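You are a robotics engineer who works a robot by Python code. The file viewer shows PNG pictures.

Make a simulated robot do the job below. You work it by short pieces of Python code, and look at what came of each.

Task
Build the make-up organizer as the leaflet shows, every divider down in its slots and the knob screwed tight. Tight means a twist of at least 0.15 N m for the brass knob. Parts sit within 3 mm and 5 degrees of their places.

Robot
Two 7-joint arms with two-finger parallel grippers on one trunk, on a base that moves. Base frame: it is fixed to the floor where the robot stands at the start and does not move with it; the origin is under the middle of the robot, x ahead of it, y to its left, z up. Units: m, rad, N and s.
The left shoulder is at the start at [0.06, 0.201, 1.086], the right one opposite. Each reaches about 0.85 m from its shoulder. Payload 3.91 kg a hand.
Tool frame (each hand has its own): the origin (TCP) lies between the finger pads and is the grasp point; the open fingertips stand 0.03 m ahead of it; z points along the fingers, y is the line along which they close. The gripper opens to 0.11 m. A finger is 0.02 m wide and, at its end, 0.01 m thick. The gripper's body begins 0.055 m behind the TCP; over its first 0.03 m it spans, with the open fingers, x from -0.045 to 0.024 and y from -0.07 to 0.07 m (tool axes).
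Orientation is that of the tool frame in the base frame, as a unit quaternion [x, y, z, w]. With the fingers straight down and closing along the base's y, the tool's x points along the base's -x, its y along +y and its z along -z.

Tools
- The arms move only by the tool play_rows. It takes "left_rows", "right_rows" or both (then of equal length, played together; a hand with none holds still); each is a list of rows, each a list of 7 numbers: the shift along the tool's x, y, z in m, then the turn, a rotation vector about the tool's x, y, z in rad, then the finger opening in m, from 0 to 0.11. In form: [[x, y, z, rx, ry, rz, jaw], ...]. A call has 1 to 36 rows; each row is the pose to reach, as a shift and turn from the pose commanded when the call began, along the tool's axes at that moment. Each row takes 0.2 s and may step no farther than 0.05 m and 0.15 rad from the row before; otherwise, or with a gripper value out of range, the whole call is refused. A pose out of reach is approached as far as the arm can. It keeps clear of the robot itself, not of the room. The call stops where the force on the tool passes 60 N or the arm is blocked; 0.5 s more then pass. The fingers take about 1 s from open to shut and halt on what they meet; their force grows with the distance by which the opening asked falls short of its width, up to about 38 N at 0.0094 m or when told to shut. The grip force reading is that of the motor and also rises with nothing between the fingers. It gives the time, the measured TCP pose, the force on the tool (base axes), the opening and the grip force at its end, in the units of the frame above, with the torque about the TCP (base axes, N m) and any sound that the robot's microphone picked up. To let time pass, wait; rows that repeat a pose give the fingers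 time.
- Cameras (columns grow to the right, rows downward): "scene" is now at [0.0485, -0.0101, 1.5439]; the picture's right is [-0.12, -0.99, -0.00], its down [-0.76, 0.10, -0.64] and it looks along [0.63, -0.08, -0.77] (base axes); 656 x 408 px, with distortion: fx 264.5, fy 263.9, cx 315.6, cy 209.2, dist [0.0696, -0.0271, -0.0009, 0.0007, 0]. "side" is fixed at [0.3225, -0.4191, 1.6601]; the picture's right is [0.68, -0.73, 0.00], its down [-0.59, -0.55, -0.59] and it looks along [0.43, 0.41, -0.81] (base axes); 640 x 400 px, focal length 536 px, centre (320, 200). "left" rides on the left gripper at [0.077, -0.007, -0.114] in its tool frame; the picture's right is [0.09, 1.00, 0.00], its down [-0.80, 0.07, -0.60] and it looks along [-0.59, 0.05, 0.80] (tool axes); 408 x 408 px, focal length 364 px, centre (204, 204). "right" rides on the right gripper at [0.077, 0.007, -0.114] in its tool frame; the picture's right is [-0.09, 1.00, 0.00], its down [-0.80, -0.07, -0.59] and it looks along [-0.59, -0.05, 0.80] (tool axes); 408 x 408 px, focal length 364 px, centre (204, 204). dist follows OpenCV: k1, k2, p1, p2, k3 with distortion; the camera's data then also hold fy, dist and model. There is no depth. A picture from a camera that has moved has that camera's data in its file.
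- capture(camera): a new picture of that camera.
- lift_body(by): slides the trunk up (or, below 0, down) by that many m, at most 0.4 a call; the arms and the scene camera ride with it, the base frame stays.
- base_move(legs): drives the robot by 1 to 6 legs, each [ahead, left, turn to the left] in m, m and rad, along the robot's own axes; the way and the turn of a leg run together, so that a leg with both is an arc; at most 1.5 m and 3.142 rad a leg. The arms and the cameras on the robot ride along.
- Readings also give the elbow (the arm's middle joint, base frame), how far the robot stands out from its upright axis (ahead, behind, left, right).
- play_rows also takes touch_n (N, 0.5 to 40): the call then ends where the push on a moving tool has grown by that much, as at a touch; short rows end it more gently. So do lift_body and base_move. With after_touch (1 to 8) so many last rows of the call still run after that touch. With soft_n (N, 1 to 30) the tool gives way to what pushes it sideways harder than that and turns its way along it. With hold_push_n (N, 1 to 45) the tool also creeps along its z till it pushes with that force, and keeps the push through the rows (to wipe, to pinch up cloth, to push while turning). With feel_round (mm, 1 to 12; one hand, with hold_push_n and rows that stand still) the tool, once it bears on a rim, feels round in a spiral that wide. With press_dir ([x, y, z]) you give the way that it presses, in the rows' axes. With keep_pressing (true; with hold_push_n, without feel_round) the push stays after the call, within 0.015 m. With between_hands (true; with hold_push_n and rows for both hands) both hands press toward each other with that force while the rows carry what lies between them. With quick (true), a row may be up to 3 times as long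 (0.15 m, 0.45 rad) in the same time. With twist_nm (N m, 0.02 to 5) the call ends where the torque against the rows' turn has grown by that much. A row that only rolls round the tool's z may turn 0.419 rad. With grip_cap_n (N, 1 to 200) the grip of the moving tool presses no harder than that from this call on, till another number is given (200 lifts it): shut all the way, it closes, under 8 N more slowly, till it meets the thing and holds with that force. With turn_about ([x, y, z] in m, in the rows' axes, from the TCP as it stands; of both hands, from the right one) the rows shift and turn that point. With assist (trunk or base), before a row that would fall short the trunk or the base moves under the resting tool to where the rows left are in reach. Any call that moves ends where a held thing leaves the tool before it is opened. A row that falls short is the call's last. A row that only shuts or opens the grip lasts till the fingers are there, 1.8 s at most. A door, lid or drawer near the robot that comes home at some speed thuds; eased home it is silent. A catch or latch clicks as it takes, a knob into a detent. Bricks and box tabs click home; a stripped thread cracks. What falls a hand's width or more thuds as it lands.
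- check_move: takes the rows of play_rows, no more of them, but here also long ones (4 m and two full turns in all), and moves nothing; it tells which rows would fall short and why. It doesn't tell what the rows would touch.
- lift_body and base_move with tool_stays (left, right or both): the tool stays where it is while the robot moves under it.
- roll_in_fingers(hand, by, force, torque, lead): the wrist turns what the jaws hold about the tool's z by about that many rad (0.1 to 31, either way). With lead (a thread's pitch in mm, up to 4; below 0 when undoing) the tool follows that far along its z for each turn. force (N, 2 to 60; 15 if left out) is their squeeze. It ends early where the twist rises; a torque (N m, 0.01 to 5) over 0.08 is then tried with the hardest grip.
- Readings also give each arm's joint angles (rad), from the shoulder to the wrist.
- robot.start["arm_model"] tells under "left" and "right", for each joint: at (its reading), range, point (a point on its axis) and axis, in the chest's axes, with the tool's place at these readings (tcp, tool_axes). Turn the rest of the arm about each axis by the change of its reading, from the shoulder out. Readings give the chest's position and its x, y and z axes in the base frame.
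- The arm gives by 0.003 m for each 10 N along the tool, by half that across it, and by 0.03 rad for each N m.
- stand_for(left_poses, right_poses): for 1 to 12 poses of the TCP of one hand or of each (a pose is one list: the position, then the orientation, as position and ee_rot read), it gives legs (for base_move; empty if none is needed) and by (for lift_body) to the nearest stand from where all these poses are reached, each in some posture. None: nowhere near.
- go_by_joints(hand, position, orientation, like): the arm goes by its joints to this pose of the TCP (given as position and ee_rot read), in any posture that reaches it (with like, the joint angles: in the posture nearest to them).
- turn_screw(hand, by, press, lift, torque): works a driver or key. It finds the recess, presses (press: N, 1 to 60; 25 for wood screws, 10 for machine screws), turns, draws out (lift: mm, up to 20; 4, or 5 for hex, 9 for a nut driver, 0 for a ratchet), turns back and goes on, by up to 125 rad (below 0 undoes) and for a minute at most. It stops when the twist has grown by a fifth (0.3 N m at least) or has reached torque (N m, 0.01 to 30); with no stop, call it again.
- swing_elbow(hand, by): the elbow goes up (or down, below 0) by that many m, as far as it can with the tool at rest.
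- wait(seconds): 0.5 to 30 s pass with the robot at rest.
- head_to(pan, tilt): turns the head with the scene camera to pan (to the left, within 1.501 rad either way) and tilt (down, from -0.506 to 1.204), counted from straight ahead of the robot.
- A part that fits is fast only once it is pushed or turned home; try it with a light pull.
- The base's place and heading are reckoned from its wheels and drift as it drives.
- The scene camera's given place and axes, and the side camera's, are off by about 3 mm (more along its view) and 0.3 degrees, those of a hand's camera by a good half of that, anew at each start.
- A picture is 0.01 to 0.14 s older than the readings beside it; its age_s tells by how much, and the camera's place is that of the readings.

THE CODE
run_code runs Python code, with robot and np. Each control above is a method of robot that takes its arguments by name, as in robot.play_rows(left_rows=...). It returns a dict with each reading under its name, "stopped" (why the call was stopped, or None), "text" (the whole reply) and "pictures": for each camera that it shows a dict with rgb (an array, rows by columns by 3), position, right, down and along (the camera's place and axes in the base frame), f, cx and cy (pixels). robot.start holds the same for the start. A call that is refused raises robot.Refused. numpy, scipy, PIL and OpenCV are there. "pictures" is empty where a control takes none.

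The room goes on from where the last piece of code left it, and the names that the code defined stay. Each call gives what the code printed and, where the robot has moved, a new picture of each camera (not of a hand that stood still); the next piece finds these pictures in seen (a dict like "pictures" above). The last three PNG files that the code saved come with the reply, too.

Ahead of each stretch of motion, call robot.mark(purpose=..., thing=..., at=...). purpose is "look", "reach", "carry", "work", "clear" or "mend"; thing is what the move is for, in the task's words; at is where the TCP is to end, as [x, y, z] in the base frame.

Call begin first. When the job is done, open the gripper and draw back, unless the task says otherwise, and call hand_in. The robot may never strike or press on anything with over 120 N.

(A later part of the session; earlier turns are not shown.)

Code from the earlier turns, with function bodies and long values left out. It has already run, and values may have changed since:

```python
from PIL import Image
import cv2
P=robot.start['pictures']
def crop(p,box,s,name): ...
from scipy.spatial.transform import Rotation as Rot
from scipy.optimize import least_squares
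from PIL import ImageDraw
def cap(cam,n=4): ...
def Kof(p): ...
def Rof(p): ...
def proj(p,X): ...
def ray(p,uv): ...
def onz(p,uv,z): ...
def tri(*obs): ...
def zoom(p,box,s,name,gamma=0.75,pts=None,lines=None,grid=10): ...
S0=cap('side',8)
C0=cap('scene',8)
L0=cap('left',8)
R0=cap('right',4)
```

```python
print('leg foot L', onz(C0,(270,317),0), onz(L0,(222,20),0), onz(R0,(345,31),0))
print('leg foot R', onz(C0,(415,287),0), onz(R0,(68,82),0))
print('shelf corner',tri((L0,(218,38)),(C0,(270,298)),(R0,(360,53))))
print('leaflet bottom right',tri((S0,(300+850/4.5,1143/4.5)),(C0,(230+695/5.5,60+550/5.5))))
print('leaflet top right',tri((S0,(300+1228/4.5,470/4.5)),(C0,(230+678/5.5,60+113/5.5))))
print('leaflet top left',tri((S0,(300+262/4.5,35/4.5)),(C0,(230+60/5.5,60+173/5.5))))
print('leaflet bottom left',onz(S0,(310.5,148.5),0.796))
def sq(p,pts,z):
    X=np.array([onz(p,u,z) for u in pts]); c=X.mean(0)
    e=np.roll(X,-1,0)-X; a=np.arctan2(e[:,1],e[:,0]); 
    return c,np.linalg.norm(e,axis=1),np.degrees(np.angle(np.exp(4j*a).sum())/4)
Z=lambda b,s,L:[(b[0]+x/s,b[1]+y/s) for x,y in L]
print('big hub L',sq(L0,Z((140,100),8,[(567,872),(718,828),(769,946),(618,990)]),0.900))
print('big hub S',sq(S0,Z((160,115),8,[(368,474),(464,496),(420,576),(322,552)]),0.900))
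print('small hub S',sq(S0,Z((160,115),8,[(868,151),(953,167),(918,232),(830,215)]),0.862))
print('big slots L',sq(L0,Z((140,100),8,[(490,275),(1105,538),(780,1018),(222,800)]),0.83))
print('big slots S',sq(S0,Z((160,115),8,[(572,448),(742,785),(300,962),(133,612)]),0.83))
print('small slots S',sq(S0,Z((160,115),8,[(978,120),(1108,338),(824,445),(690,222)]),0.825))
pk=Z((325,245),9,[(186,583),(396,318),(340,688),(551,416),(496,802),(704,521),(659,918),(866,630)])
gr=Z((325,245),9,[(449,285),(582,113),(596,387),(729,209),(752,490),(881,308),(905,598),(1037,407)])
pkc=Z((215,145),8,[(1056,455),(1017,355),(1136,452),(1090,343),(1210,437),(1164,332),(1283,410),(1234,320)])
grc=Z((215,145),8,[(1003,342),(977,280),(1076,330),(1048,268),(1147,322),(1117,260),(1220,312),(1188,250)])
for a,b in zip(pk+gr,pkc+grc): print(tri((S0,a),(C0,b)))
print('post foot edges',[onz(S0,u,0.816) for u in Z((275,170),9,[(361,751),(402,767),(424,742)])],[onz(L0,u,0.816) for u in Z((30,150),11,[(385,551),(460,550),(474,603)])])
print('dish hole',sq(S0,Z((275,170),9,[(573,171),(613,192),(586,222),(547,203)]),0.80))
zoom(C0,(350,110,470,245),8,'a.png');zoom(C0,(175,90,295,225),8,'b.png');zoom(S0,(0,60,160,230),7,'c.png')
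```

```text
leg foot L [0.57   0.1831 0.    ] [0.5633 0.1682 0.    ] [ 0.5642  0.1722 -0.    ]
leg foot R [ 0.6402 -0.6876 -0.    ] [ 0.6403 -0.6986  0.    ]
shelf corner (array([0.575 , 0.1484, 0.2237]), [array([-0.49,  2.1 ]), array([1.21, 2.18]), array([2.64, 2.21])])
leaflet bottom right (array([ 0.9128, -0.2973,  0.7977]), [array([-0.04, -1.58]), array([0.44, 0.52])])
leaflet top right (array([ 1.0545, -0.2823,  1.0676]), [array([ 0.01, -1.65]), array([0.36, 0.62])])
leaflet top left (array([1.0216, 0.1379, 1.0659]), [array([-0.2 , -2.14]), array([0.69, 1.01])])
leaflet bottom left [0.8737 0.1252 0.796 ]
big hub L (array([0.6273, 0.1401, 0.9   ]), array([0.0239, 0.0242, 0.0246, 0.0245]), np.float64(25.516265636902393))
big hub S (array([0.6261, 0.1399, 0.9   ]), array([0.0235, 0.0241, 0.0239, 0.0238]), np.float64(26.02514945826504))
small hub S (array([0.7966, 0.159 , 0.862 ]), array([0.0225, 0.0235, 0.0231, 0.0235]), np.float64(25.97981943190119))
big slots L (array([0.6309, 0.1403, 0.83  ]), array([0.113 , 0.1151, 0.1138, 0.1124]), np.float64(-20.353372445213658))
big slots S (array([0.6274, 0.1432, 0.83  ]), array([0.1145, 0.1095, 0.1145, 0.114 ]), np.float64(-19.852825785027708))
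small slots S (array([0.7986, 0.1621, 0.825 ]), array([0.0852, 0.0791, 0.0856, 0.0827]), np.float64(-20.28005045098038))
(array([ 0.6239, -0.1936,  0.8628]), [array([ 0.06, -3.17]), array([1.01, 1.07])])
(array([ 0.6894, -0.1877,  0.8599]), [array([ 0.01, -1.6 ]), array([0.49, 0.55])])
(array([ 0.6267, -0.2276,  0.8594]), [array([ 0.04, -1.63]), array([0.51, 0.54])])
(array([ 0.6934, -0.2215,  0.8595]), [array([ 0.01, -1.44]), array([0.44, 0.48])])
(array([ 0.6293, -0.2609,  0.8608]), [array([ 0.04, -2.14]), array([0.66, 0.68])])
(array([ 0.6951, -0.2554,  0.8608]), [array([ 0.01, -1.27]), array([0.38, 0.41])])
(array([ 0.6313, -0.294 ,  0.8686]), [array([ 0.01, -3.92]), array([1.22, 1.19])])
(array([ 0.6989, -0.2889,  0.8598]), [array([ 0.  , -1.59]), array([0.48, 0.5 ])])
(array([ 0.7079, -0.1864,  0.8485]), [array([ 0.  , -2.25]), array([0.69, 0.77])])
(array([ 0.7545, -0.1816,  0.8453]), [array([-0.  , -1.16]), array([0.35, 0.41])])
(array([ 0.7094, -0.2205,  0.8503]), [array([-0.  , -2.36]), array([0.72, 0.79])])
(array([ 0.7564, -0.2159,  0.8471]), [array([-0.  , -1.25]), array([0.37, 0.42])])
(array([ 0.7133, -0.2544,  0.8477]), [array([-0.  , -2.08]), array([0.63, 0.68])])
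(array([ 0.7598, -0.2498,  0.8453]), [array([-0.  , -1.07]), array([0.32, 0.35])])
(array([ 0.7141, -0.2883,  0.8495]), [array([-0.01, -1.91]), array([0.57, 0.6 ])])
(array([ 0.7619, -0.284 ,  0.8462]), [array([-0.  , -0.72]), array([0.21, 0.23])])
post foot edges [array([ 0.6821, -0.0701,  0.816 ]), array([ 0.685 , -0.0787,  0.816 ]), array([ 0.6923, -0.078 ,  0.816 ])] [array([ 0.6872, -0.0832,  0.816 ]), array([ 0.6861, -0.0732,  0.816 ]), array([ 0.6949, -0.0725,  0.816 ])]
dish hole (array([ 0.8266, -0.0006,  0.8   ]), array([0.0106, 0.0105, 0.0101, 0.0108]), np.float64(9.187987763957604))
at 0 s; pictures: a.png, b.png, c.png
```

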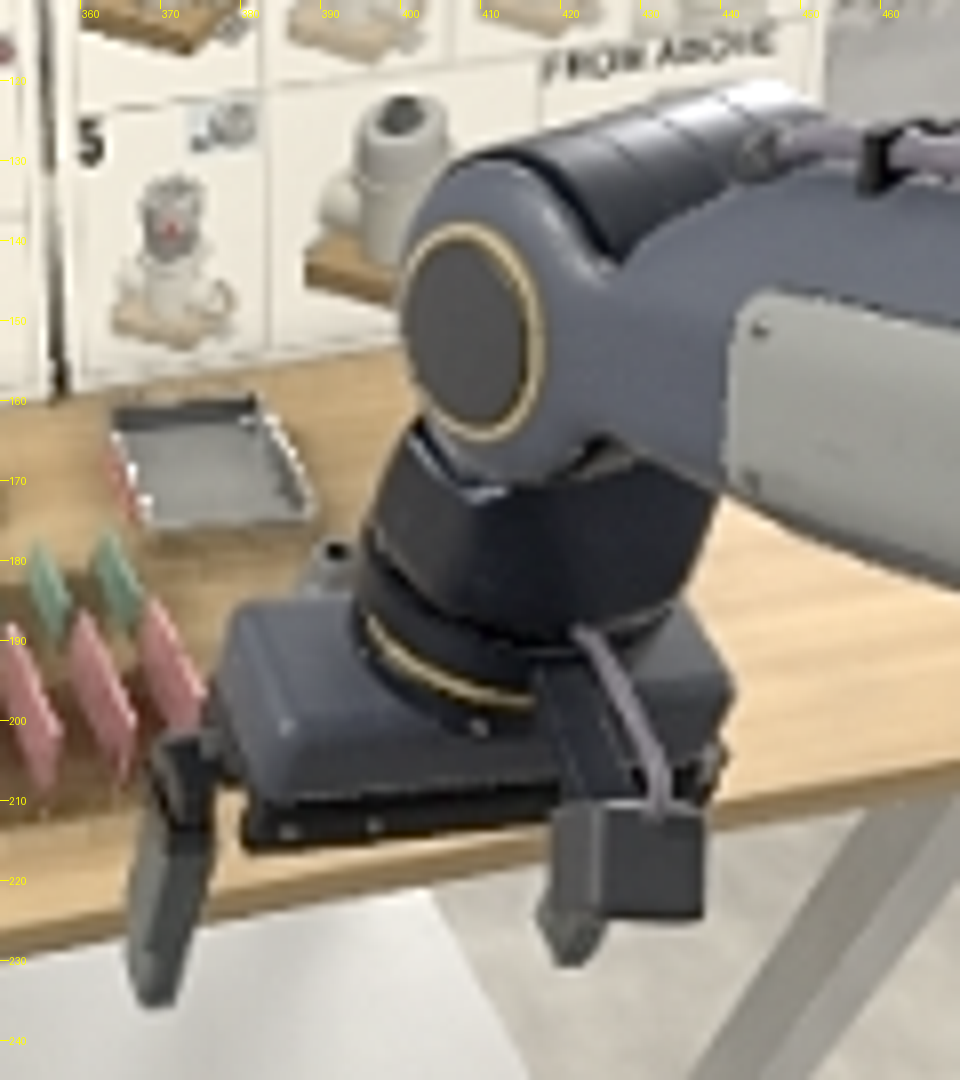

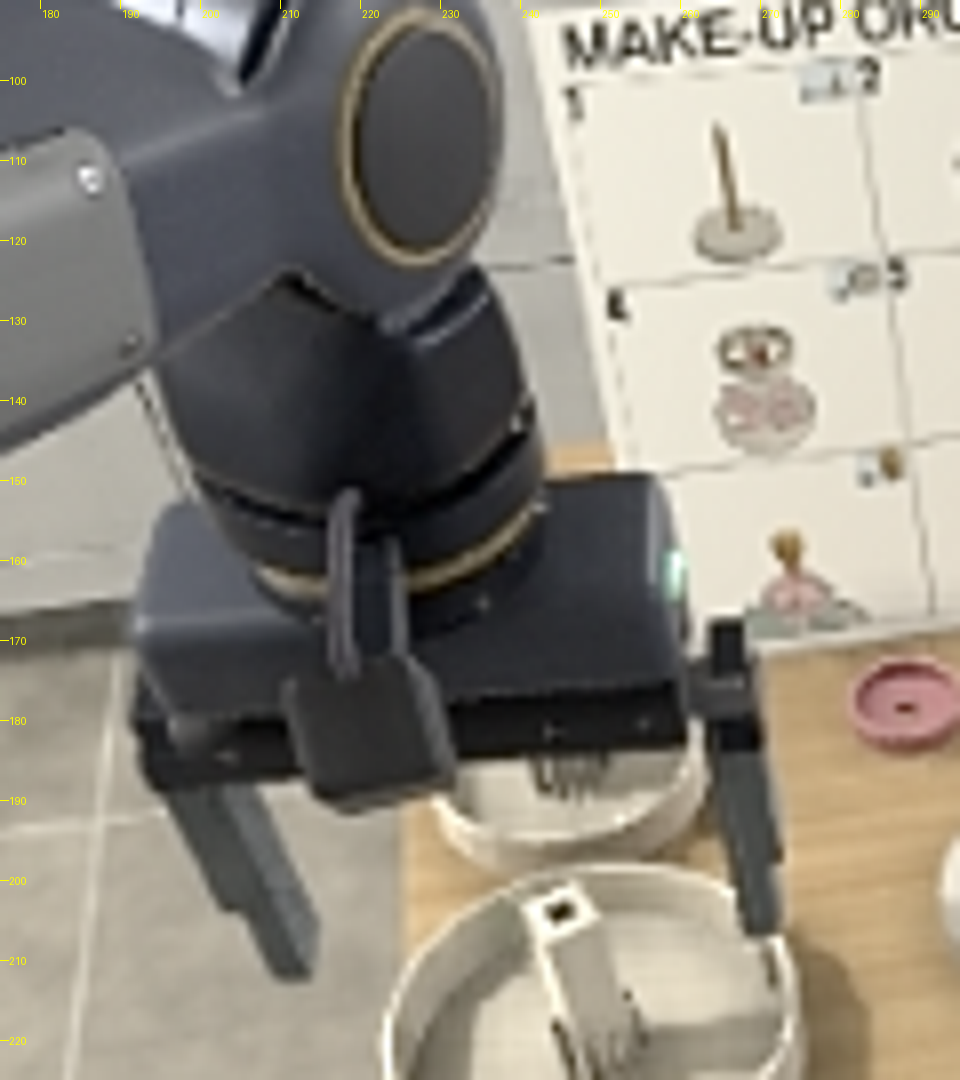

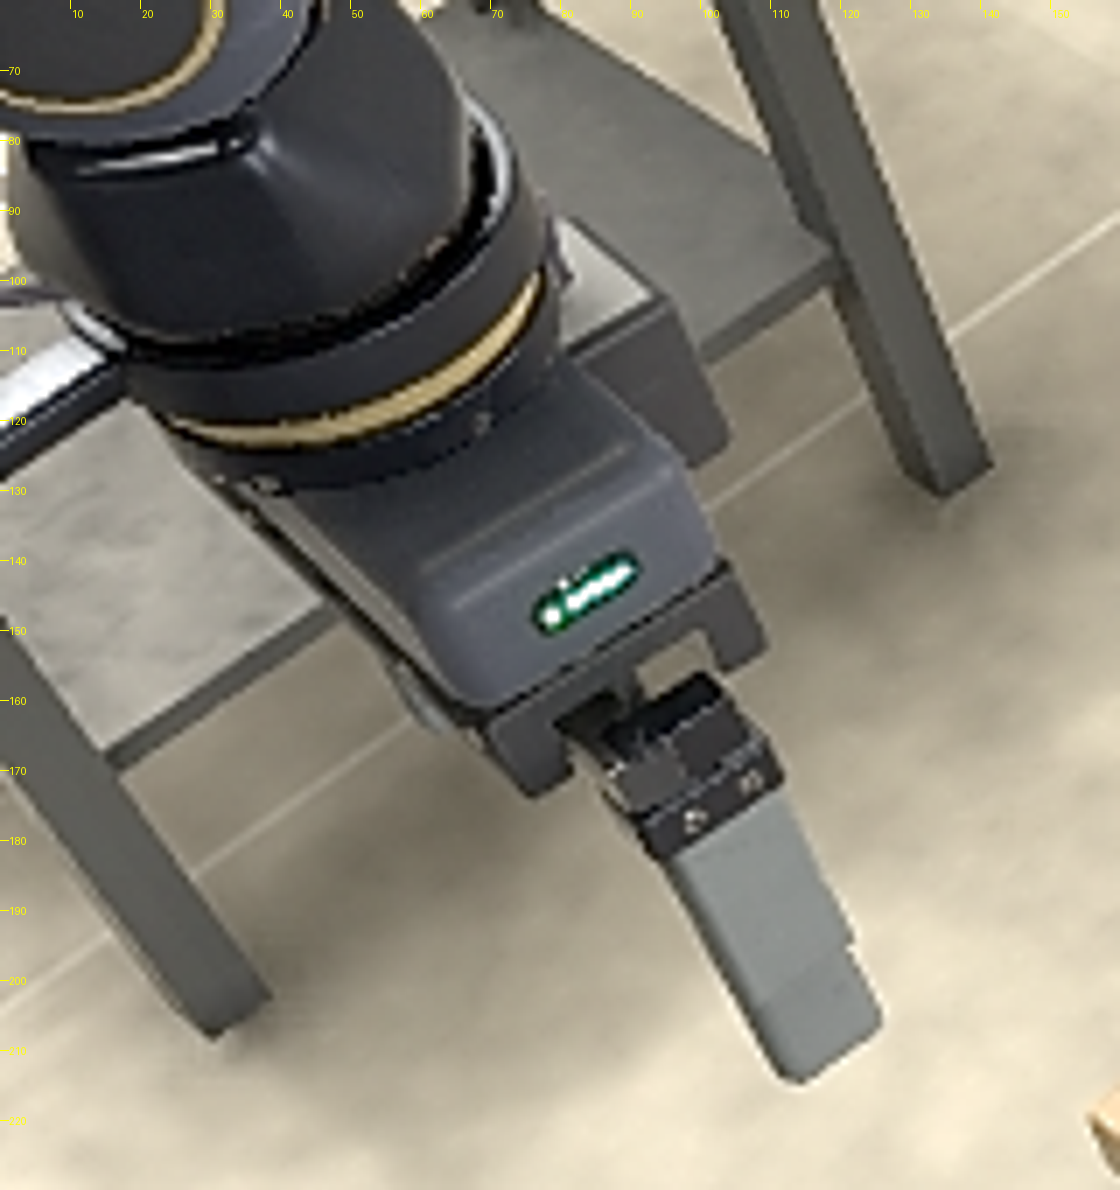

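```python
AM=robot.start['arm_model']
def Rt(psi,th=0):
    psi,th=np.radians(psi),np.radians(th)
    x0=np.array([np.cos(psi),np.sin(psi),0]);z0=np.array([0,0,-1.]);y0=np.cross(z0,x0)
    return np.c_[np.cos(th)*x0+np.sin(th)*z0,y0,-np.sin(th)*x0+np.cos(th)*z0]
def fk(h,q,full=False):
    m=AM[h];R=np.eye(3);t=np.zeros(3);pts=[]
    for i in range(7):
        a=np.array(m['axis'][i]);a=a/np.linalg.norm(a);p=np.array(m['point'][i]);Ri=Rot.from_rotvec(a*(q[i]-m['at'][i])).as_matrix()
        pts.append(R@p+t); t=t+R@(p-Ri@p);R=R@Ri
    out=(R@np.array(m['tcp'])+t,R@np.array(m['tool_axes']).T)
    return out+(pts,) if full else out
def ik(h,p,R,chest,q0=None,yaw=0):
    m=AM[h];q0=np.array(m['at'] if q0 is None else q0);rg=np.array(m['range']);Rc=Rot.from_euler('z',yaw).as_matrix()
    pl=Rc.T@(np.array(p)-chest);Rl=Rc.T@R
    def f(q):
        a,b=fk(h,q);return np.r_[(a-pl)*10,Rot.from_matrix(b@Rl.T).as_rotvec()*2,0.01*(q-q0)*np.array([1,1,3,1,1,1,.3])]
    s=least_squares(f,np.clip(q0,rg[:,0]+1e-3,rg[:,1]-1e-3),bounds=(rg[:,0],rg[:,1]));return s.x,np.linalg.norm(s.fun[:6])
KP={'left':[('big',(0.627,0.14,0.905),-64.5,-30),('over',(0.688,-0.064,1.12),-85,-30),('down',(0.688,-0.064,0.92),-85,-30),('small',(0.793,0.168,0.865),-64.5,-30),('dish',(0.827,0,0.83),189,0),('dishtop',(0.688,-0.074,1.04),185,0)],
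'right':[('p4',(0.645,-0.293,0.875),185,15),('g4',(0.73,-0.286,0.865),185,15),('near',(0.63,-0.079,0.89),185,15),('rgt',(0.693,-0.13,0.89),275,15),('lft',(0.683,-0.02,0.89),95,15),('far',(0.745,-0.069,0.89),5,15),('far+',(0.745,-0.069,0.89),350,15),('farhi',(0.735,-0.069,1.05),5,15),('knob',(0.822,-0.139,0.85),185,0)]}
for ch in [(0.17,-0.07,1.086),(0.2,-0.07,1.086)]:
    print(ch)
    for h in KP:
        for n,p,ps,th in KP[h]:
            q,e=ik(h,p,Rt(ps,th),np.array(ch));print(' ',h,n,np.round(q,2),round(e,3))
pose=lambda p,R:[float(v) for v in list(p)+list(Rot.from_matrix(R).as_quat())]
r=robot.stand_for(left_poses=[pose(p,Rt(a,b)) for n,p,a,b in KP['left']],right_poses=[pose(p,Rt(a,b)) for n,p,a,b in KP['right']]);print(r['text'])
```

```text
(0.17, -0.07, 1.086)
  left big [0.3  0.58 0.04 1.94 0.35 0.47 1.41] 0.0
  left over [-0.3   0.59  0.06  1.36  0.13  1.1   1.95] 0.0
  left down [-0.15  0.88  0.07  1.57  0.18  0.63  1.71] 0.0
  left small [0.28 1.   0.05 1.19 0.19 0.78 1.59] 0.0
  left dish [-0.17  1.41  0.03  0.66 -0.41  1.17  0.51] 0.0
  left dishtop [-0.47  0.83  0.04  1.25 -0.35  1.26  0.73] 0.0
  right p4 [ 0.01  0.67 -0.09  1.95 -0.82  0.33  0.55] 0.0
  right g4 [ 0.02  0.84 -0.06  1.61 -0.59  0.47  0.32] 0.0
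  right near [-0.5   0.87 -0.04  1.83 -0.85  0.5   1.11] 0.0
  right rgt [-0.17  0.92  0.01  1.49 -0.13  0.77 -1.38] 0.0
  right lft [-0.59  1.21 -0.04  1.16 -0.53  1.16  2.36] 0.0
  right far [-0.69  1.74 -1.7   0.76  1.4   1.77  3.  ] 0.019
  right far+ [-0.31  1.3  -0.    0.78 -0.2   1.4  -2.55] 0.0
  right farhi [-0.75  1.51 -1.79  0.71  1.31  2.01  3.  ] 0.08
  right knob [-0.2   1.35 -0.03  0.72 -0.34  1.17  0.25] 0.0
(0.2, -0.07, 1.086)
  left big [0.32 0.52 0.04 2.04 0.4  0.43 1.34] 0.0
  left over [-0.32  0.51  0.06  1.48  0.13  1.05  1.96] 0.0
  left down [-0.16  0.82  0.08  1.69  0.19  0.56  1.7 ] 0.0
  left small [0.3  0.93 0.05 1.34 0.22 0.71 1.55] 0.0
  left dish [-0.17  1.3   0.02  0.9  -0.43  1.05  0.57] 0.0
  left dishtop [-0.49  0.76  0.05  1.38 -0.36  1.21  0.78] 0.0
  right p4 [ 0.01  0.62 -0.1   2.06 -0.97  0.29  0.7 ] 0.0
  right g4 [ 0.01  0.79 -0.07  1.74 -0.67  0.41  0.41] 0.0
  right near [-0.54  0.83 -0.04  1.93 -0.93  0.47  1.24] 0.0
  right rgt [-0.18  0.87  0.01  1.62 -0.14  0.7  -1.35] 0.0
  right lft [-0.62  1.15 -0.03  1.3  -0.54  1.11  2.42] 0.0
  right far [-0.78  1.56 -1.27  0.95  0.99  1.56  3.  ] 0.003
  right far+ [-0.32  1.21  0.    0.99 -0.2   1.29 -2.51] 0.0
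  right farhi [-0.86  1.42 -1.57  0.86  1.07  1.92  3.  ] 0.004
  right knob [-0.21  1.25 -0.03  0.94 -0.36  1.05  0.31] 0.0
legs: [[0.225, -0.075, 0.0], [0.0, 0.0, 0.262]]
by: 0.0
at 0 s; pictures: scene, side
```

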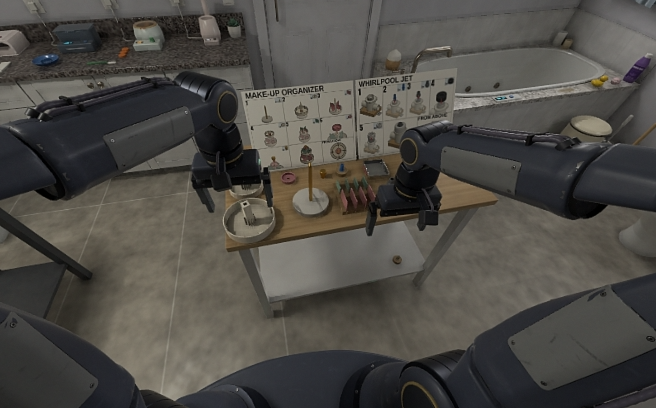

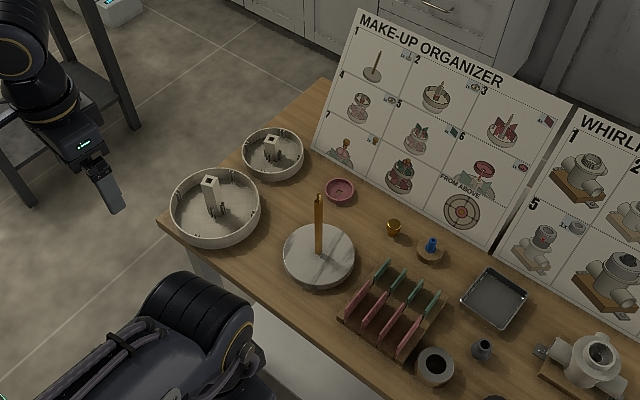

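```python
robot.mark(purpose='reach',thing='large tray of the make-up organizer',at=[0.62,0.065,1.135])
r=robot.base_move(legs=[[0.192,-0.079,0.087]]);print(r['text']);last=r
```

```text
time: 1.5
left_position: [0.6207, 0.0641, 1.1328]
left_ee_rot: [-0.043, 0.999, 0.001, -0.002]
left_wrist_force: [1.0, -0.3, -0.3]
left_torque: [-0.01, 0.03, -0.01]
left_opening: 0.1101
left_finger_force: 0.0
left_joint angles: [-0.428, 0.37, 0.044, 1.564, -0.333, 1.382, 0.56]
left_elbow: [0.344, 0.207, 1.3957]
right_position: [0.5932, -0.2744, 1.0672]
right_ee_rot: [-0.042, 0.999, 0.0, -0.001]
right_wrist_force: [0.7, -0.1, -0.3]
right_torque: [0.0, 0.05, -0.01]
right_opening: 0.1101
right_finger_force: 0.0
right_joint angles: [-0.138, 0.119, -0.038, 1.939, -0.379, 1.147, 0.265]
right_elbow: [0.3208, -0.3736, 1.4021]
trunk travel left (down, up): [-0.53, 0.06]
robot x, y, heading: [0.1956, -0.0724, 0.083]
stands out: [0.488, 0.287, 0.332, 0.38]
chest position: [0.2005, -0.0712, 1.086]
chest axes: [[0.9965, 0.0838, -0.0046], [-0.0838, 0.9965, 0.0013], [0.0047, -0.0009, 1.0]]
head pan, tilt: [-0.124, 0.876]
at 1 s; pictures: scene, right, left, side
```

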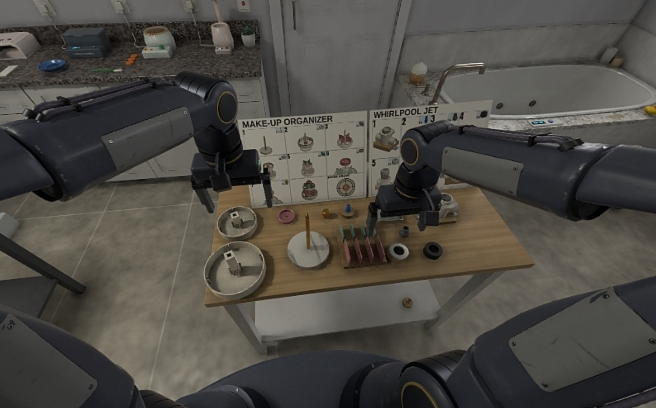

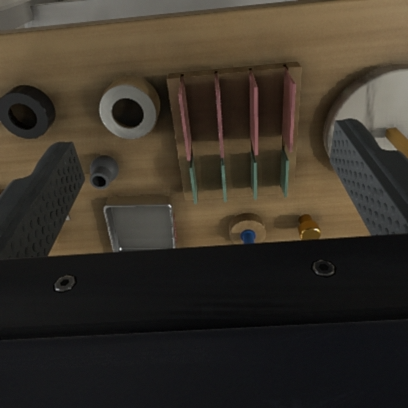

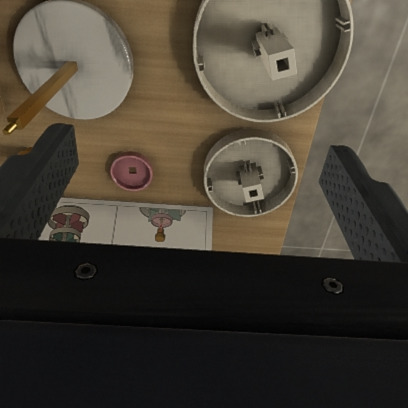

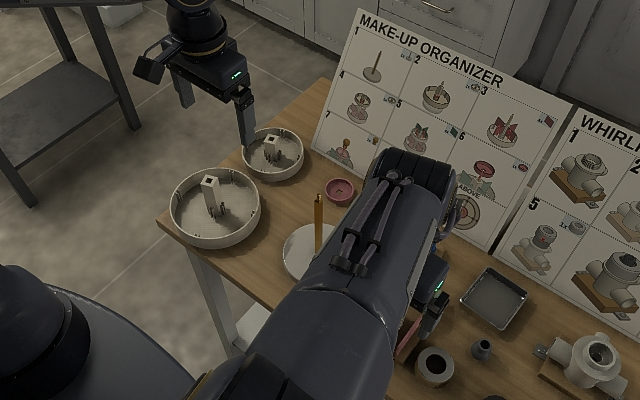

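```python
S1=cap('side',6);C1=cap('scene',8);L1=cap('left',8);R1=cap('right',8)
print(S1['position'],S1['along'])
r=robot.capture(camera='left');print(r['text'])
zoom(L1,(0,40,160,200),8,'a.png')
zoom(L1,(185,0,360,130),8,'b.png')
zoom(R1,(160,55,330,245),7,'c.png')
```

```text
[ 0.3225 -0.4191  1.6601] [ 0.4329  0.4055 -0.8051]
taken
at 1 s; pictures: a.png, b.png, c.png
```

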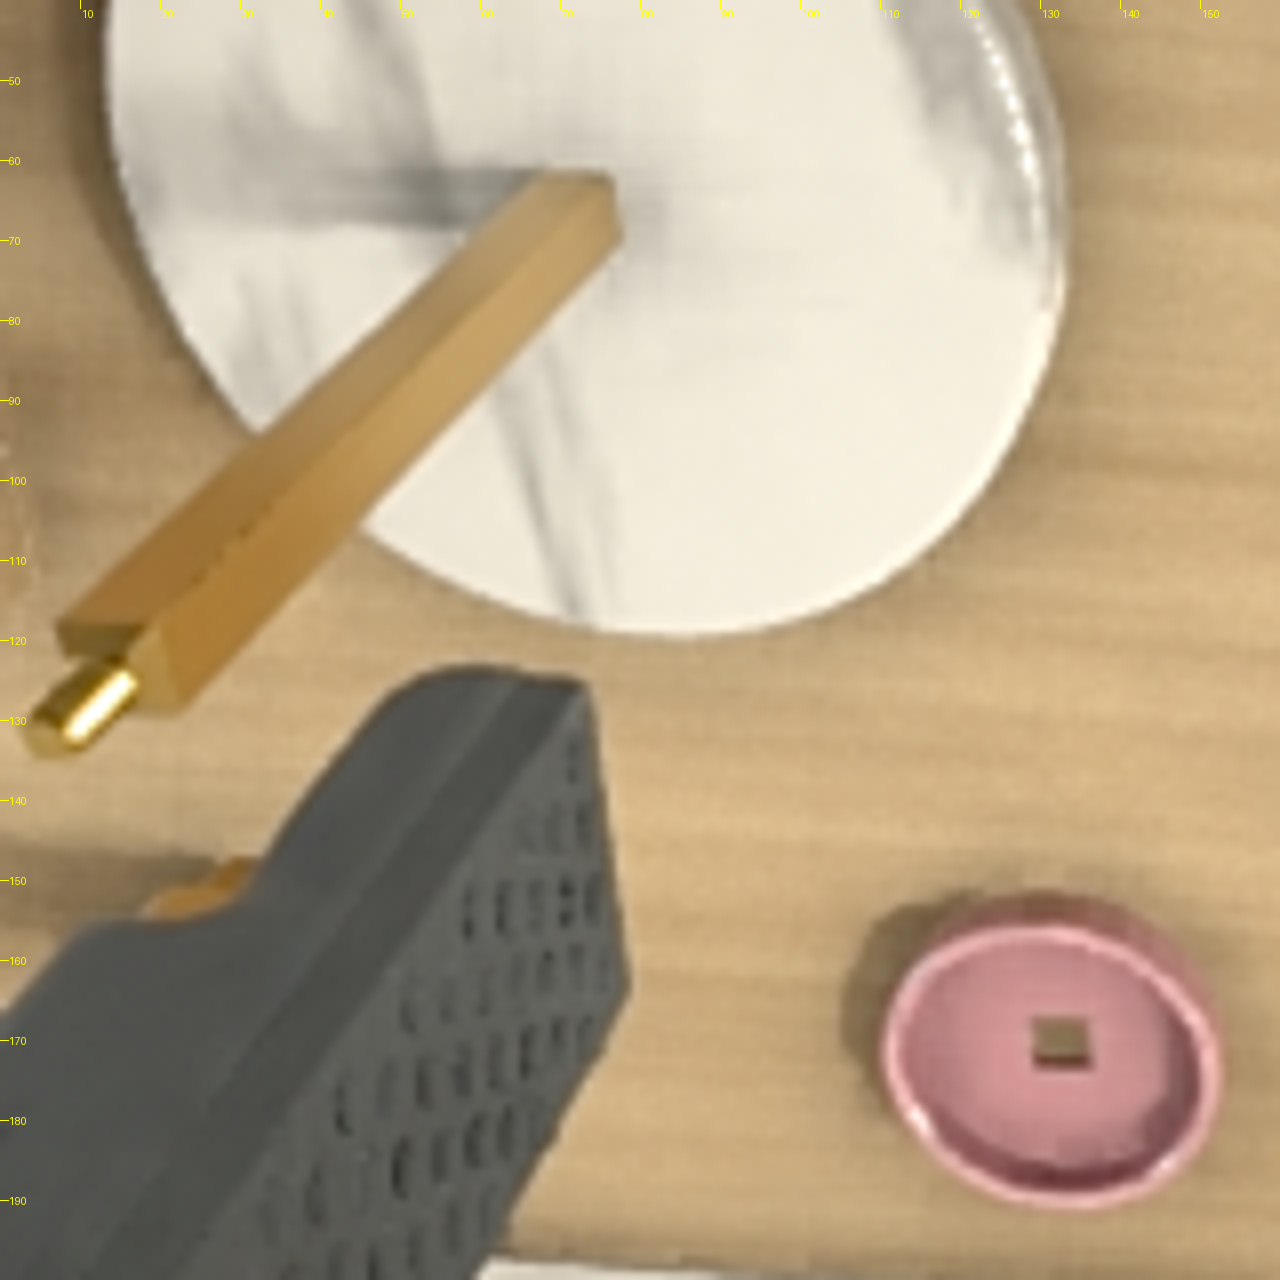

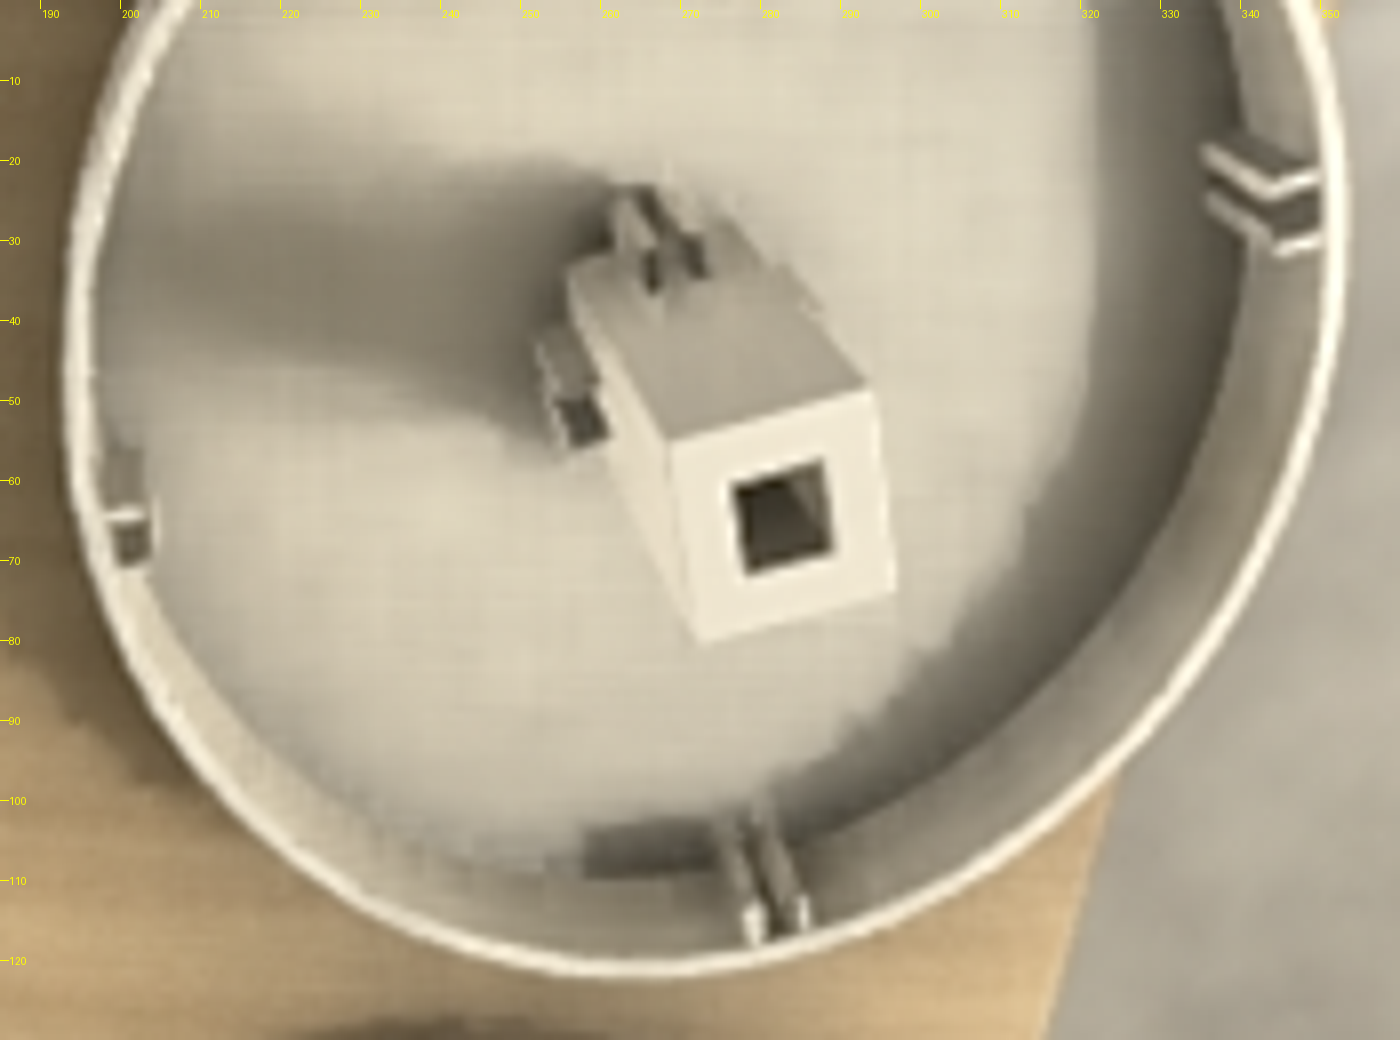

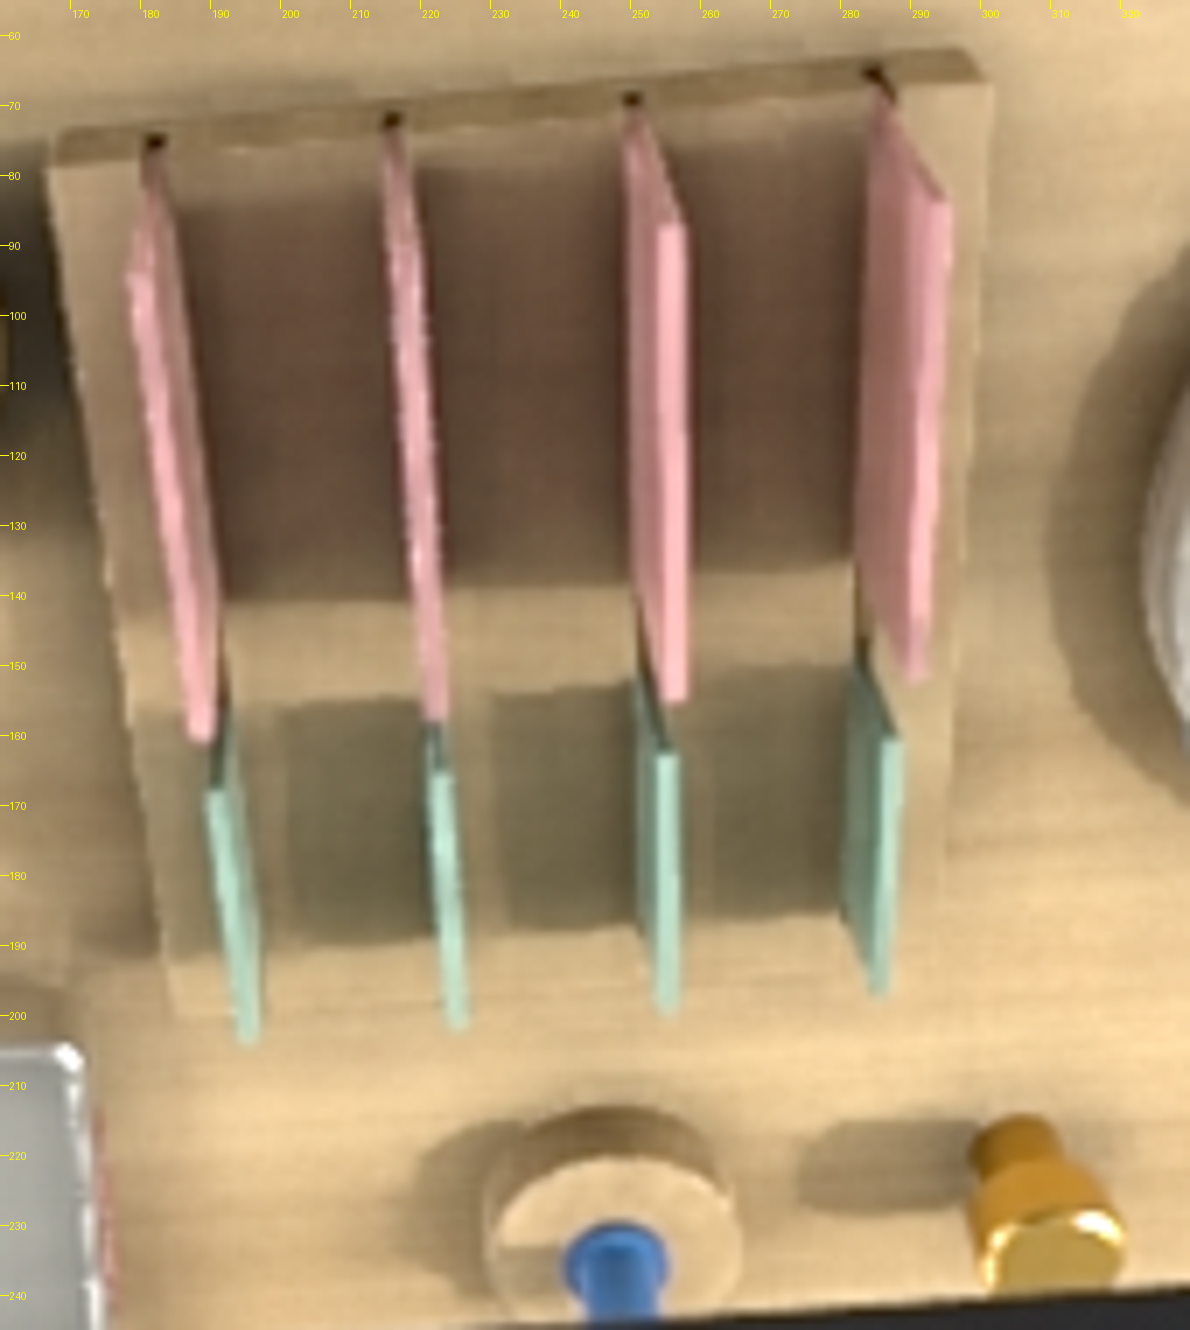

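```python
hubL1=Z((185,0),8,[(668,441),(872,387),(897,593),(700,644)])
hubL0=Z((140,100),8,[(567,872),(718,828),(769,946),(618,990)])
for a,b in zip(hubL0,hubL1): print(tri((L0,a),(L1,b)))
print('hub',sq(L1,hubL1,0.900)); print('hole',sq(L1,Z((185,0),8,[(729,483),(822,459),(836,552),(744,577)]),0.9))
print('hub S',tri((L1,(185+783/8,518/8)),(S0,(160+394/8,115+524/8))))
ft=[onz(L1,u,0.815) for u in Z((0,40),8,[(538,171),(610,175),(624,238)])];print(ft,np.diff(ft,axis=0))
tp=[onz(L1,u,0.978) for u in Z((0,40),8,[(55,625),(157,622),(181,711)])];print(tp,np.diff(tp,axis=0))
print('tip',tri((L1,(46/8,40+740/8)),(S0,(318.8,194.5))))
print('dish',sq(L1,Z((0,40),8,[(1029,1017),(1088,1017),(1094,1068),(1035,1069)]),0.801))
zoom(L1,(195,120,305,225),11,'a.png')
zoom(R1,(318,55,408,175),10,'b.png')
zoom(C1,(195,190,395,305),7,'c.png')
```

```text
(array([0.6207, 0.1236, 0.9007]), [array([-0.26, -0.11]), array([0.33, 0.17])])
(array([0.6115, 0.1453, 0.8994]), [array([-0.36, -0.16]), array([0.46, 0.23])])
(array([0.6332, 0.1558, 0.8992]), [array([-0.57, -0.26]), array([0.72, 0.37])])
(array([0.6422, 0.1336, 0.9015]), [array([-0.34, -0.15]), array([0.43, 0.22])])
hub (array([0.6268, 0.1391, 0.9   ]), array([0.0233, 0.0238, 0.0234, 0.0239]), np.float64(24.708738291946492))
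hole (array([0.6268, 0.1389, 0.9   ]), array([0.0107, 0.0109, 0.0108, 0.0111]), np.float64(25.217067715059454))
hub S (array([0.626 , 0.1387, 0.9015]), [array([ 0.25, -0.41]), array([ 0.21, -0.1 ])])
[array([ 0.685 , -0.0847,  0.815 ]), array([ 0.6838, -0.0745,  0.815 ]), array([ 0.6925, -0.0728,  0.815 ])] [[-0.0012  0.0102  0.    ]
 [ 0.0087  0.0017  0.    ]]
[array([ 0.6844, -0.0832,  0.978 ]), array([ 0.6824, -0.0733,  0.978 ]), array([ 0.6918, -0.0721,  0.978 ])] [[-0.002   0.0099  0.    ]
 [ 0.0094  0.0012  0.    ]]
tip (array([ 0.6861, -0.0763,  0.9969]), [array([ 0.05, -0.68]), array([ 0.19, -0.26])])
dish (array([ 0.8274, -0.0043,  0.801 ]), array([0.0105, 0.0106, 0.0106, 0.0108]), np.float64(9.554741509281063))
at 1 s; pictures: a.png, b.png, c.png
```

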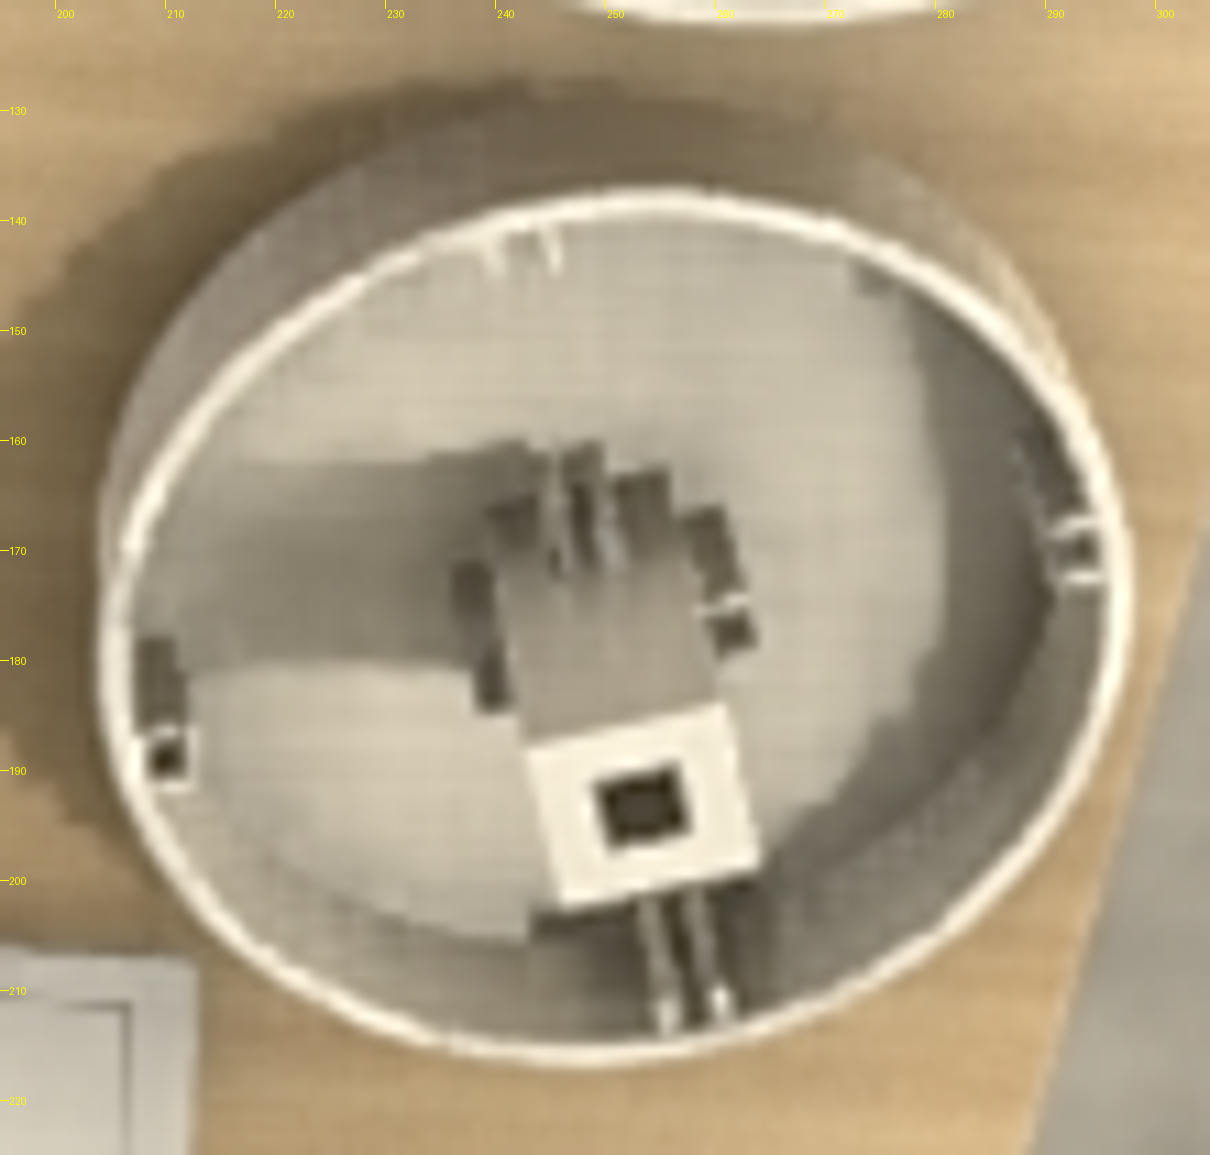

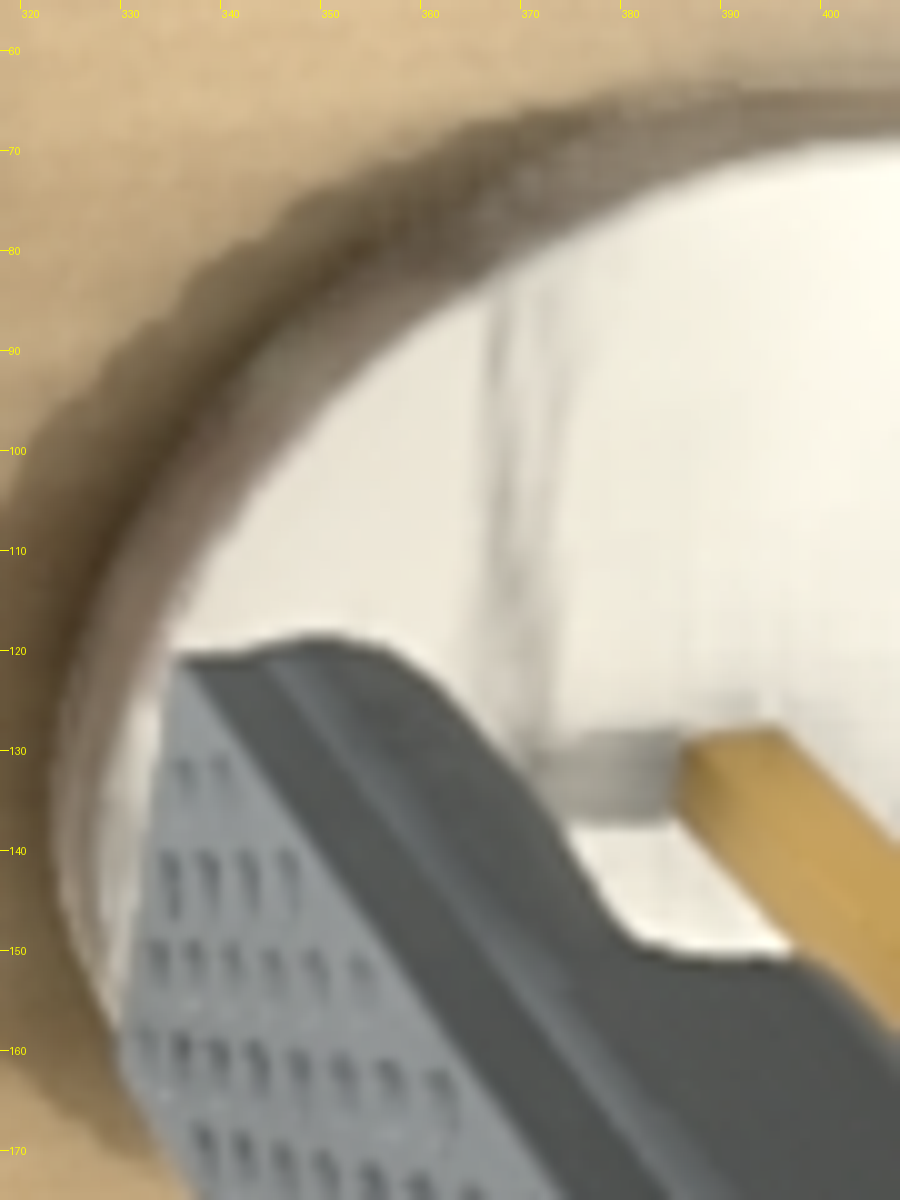

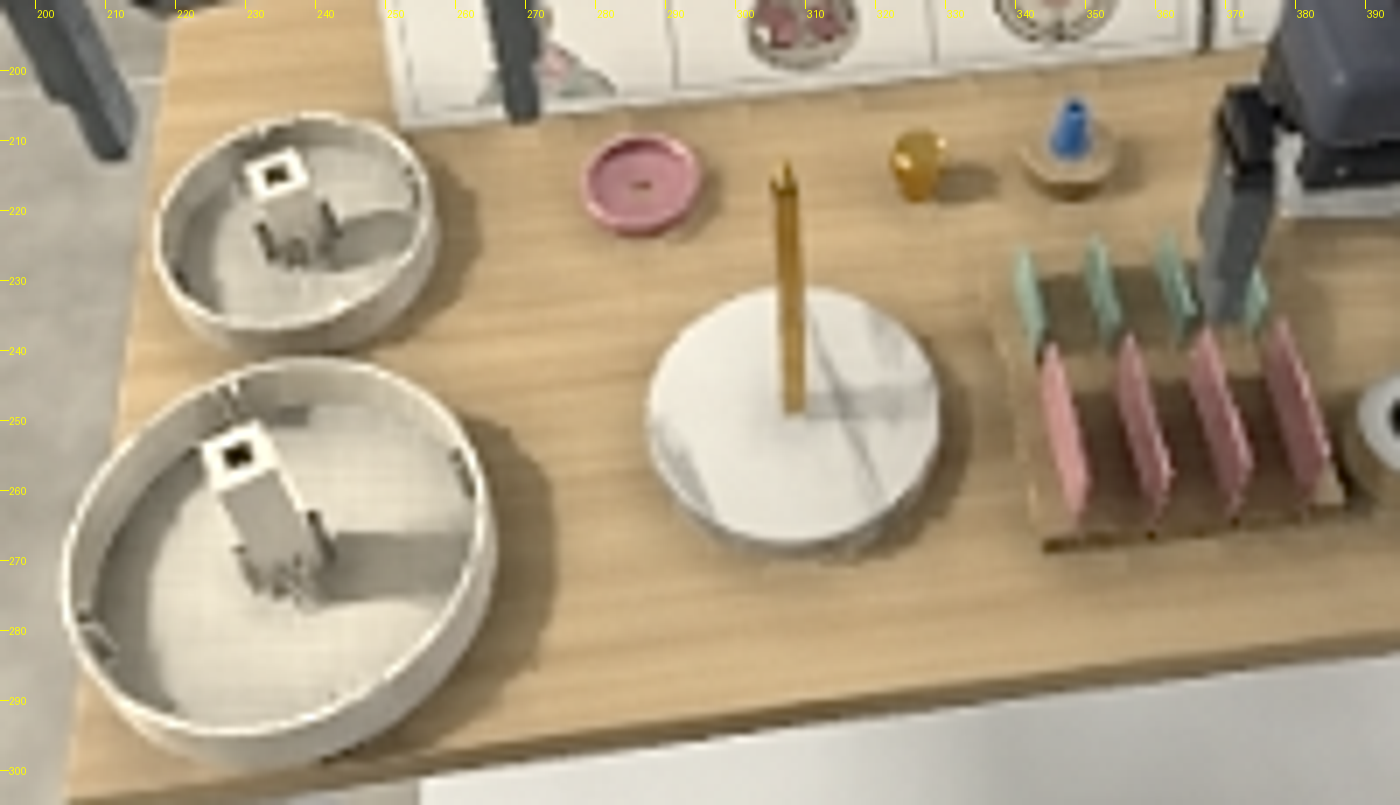

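```python
from scipy.ndimage import map_coordinates, gaussian_filter1d
def samp(p,uv):
    uv=np.asarray(uv);im=p['flt'] if 'flt' in p else p['rgb'].astype(float)
    return np.stack([map_coordinates(im[...,c],[uv[...,1]-.5,uv[...,0]-.5],order=3,mode='nearest') for c in range(3)],-1)
def findedges(p,X,Tn,w=2.5,mode='edge',ch=None):
    u=proj(p,X);t=proj(p,X+1e-4*Tn)-u;t/=np.linalg.norm(t,axis=1)[:,None];n=np.c_[-t[:,1],t[:,0]]
    s=np.arange(-w-1,w+1.01,0.1);v=samp(p,u[:,None]+n[:,None]*s[None,:,None])
    if ch is not None: v=(v@np.array(ch,float))[...,None]
    if mode=='edge': g=np.linalg.norm(gaussian_filter1d(v,4,axis=1,order=1),axis=2)*10
    elif mode=='ridge': g=gaussian_filter1d(v.mean(2),6,axis=1)-gaussian_filter1d(v.mean(2),16,axis=1)
    g[:,:10]=-9;g[:,-10:]=-9
    k=g.argmax(1);ok=(k>10)&(k<len(s)-11)&(u>2).all(1)&(u[:,0]<p['rgb'].shape[1]-2)&(u[:,1]<p['rgb'].shape[0]-2)
    return u+n*s[k][:,None],n,g.max(1)*ok
def circ(c,r,a):
    a=np.radians(a);return np.c_[c[0]+r*np.cos(a),c[1]+r*np.sin(a),np.full(len(a),c[2])],np.c_[-np.sin(a),np.cos(a),0*a]
def fitcirc(p,c,r,a=np.arange(0,360,3.),mode='ridge',thr=5,ws=(4,2,1.5),ch=None,mask=None):
    c=np.array(c,float)
    for w in ws:
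        e,n,g=findedges(p,*circ(c,r,a),w=w,mode=mode,ch=ch);ok=g>thr
        if mask is not None: ok&=mask(e)
        e=e[ok];X=np.array([onz(p,u,c[2]) for u in e])
        s=least_squares(lambda v:(np.hypot(X[:,0]-v[0],X[:,1]-v[1])-v[2])*1e3,[c[0],c[1],r],loss='cauchy',f_scale=0.3,x_scale=1e-3);c[:2]=s.x[:2];r=s.x[2]
    return c,r,e,np.median(abs(s.fun))
for nm,p in [('L0',L0),('L1',L1),('S0',S0),('C1',C1)]:
    for z in (0.826,0.832):
        c,r_,e,m=fitcirc(p,(0.627,0.139,z),0.0835);print(nm,c,round(r_,5),len(e),round(m,2))
for nm,p in [('L1',L1),('S0',S0),('C1',C1)]:
    for z in (0.822,0.828):
        c,r_,e,m=fitcirc(p,(0.797,0.158,z),0.0615);print(nm,c,round(r_,5),len(e),round(m,2))
shub=Z((195,120),11,[(521,746),(725,701),(763,865),(561,913)])
for z in (0.858,0.862,0.866): print(sq(L1,shub,z))
# post edges
def corner(c,yaw,k,a=0.010): 
    t=np.radians(yaw+45+90*k);return np.array(c[:2])+a/2**.5*np.array([np.cos(t),np.sin(t)])
zz=np.linspace(0.83,0.97,40)
out=[]
for k in range(3):
    X=np.c_[np.tile(corner((0.6885,-0.078),9,k),(40,1)),zz];e,n,g=findedges(L1,X,np.array([0,0,1.]),w=2)
    az=np.array([np.arctan2(*ray(L1,u)[1::-1]) for u in e]);out.append(az);print(k,np.round(g[::5],1))
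out=np.array(out);D=np.hypot(*(np.array([0.6885,-0.078])-L1['position'][:2]))
print('width',np.round((out[0]-out[2])*D*1e3,2)[::4]);off=(out[1]-(out[0]+out[2])/2)*(D-.007)*1e3;print('crease',np.round(off,2)[::2],'view az',np.degrees(out[1].mean()))
print('yaw',np.degrees(out[1].mean())+45-np.degrees(np.arcsin(np.median(off)/7.07)))
```

```text
L0 [0.6338 0.1413 0.826 ] 0.08544 120 0.14
L0 [0.6299 0.1406 0.832 ] 0.08423 120 0.13
L1 [0.629  0.1411 0.826 ] 0.08542 81 0.09
L1 [0.6278 0.1398 0.832 ] 0.08422 81 0.08
S0 [0.6293 0.147  0.826 ] 0.08432 119 0.2
S0 [0.6271 0.1429 0.832 ] 0.08372 119 0.19
C1 [0.6314 0.1485 0.826 ] 0.08505 120 0.31
C1 [0.6282 0.1466 0.832 ] 0.08434 120 0.29
L1 [0.8024 0.161  0.822 ] 0.0633 120 0.14
L1 [0.7988 0.1594 0.828 ] 0.06241 120 0.13
S0 [0.8007 0.1648 0.822 ] 0.06283 120 0.24
S0 [0.7972 0.1606 0.828 ] 0.06239 120 0.21
C1 [0.8047 0.1692 0.822 ] 0.06316 120 0.39
C1 [0.8001 0.1671 0.828 ] 0.06266 120 0.4
(array([0.8001, 0.1599, 0.858 ]), array([0.0242, 0.0244, 0.0248, 0.0251]), np.float64(25.33777518535263))
(array([0.7975, 0.1588, 0.862 ]), array([0.024 , 0.0242, 0.0246, 0.0249]), np.float64(25.33777518535252))
(array([0.7949, 0.1577, 0.866 ]), array([0.0237, 0.0239, 0.0243, 0.0246]), np.float64(25.33777518535249))
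0 [45.5 51.3 43.5 51.  61.4 72.2 22.6 36.3]
1 [ 7.6  6.3 10.7 19.5 16.3 11.5  7.2  6.7]
2 [15.9 15.6 56.6 72.5 62.4 59.6 23.9 29.1]
width [13.87 13.78 13.69 13.61 13.54 13.56 13.49 13.83 13.68 13.77]
crease [-0.52 -0.71 -0.09  0.79 -0.25 -0.3  -0.31 -0.53 -0.54 -0.41 -0.2  -0.3  -0.34 -0.59 -0.6  -0.6  -0.9  -0.38 -0.86 -0.28] view az -41.74508231143534
yaw 6.520322254754182
at 1 s; pictures: none, as the robot has not moved
```

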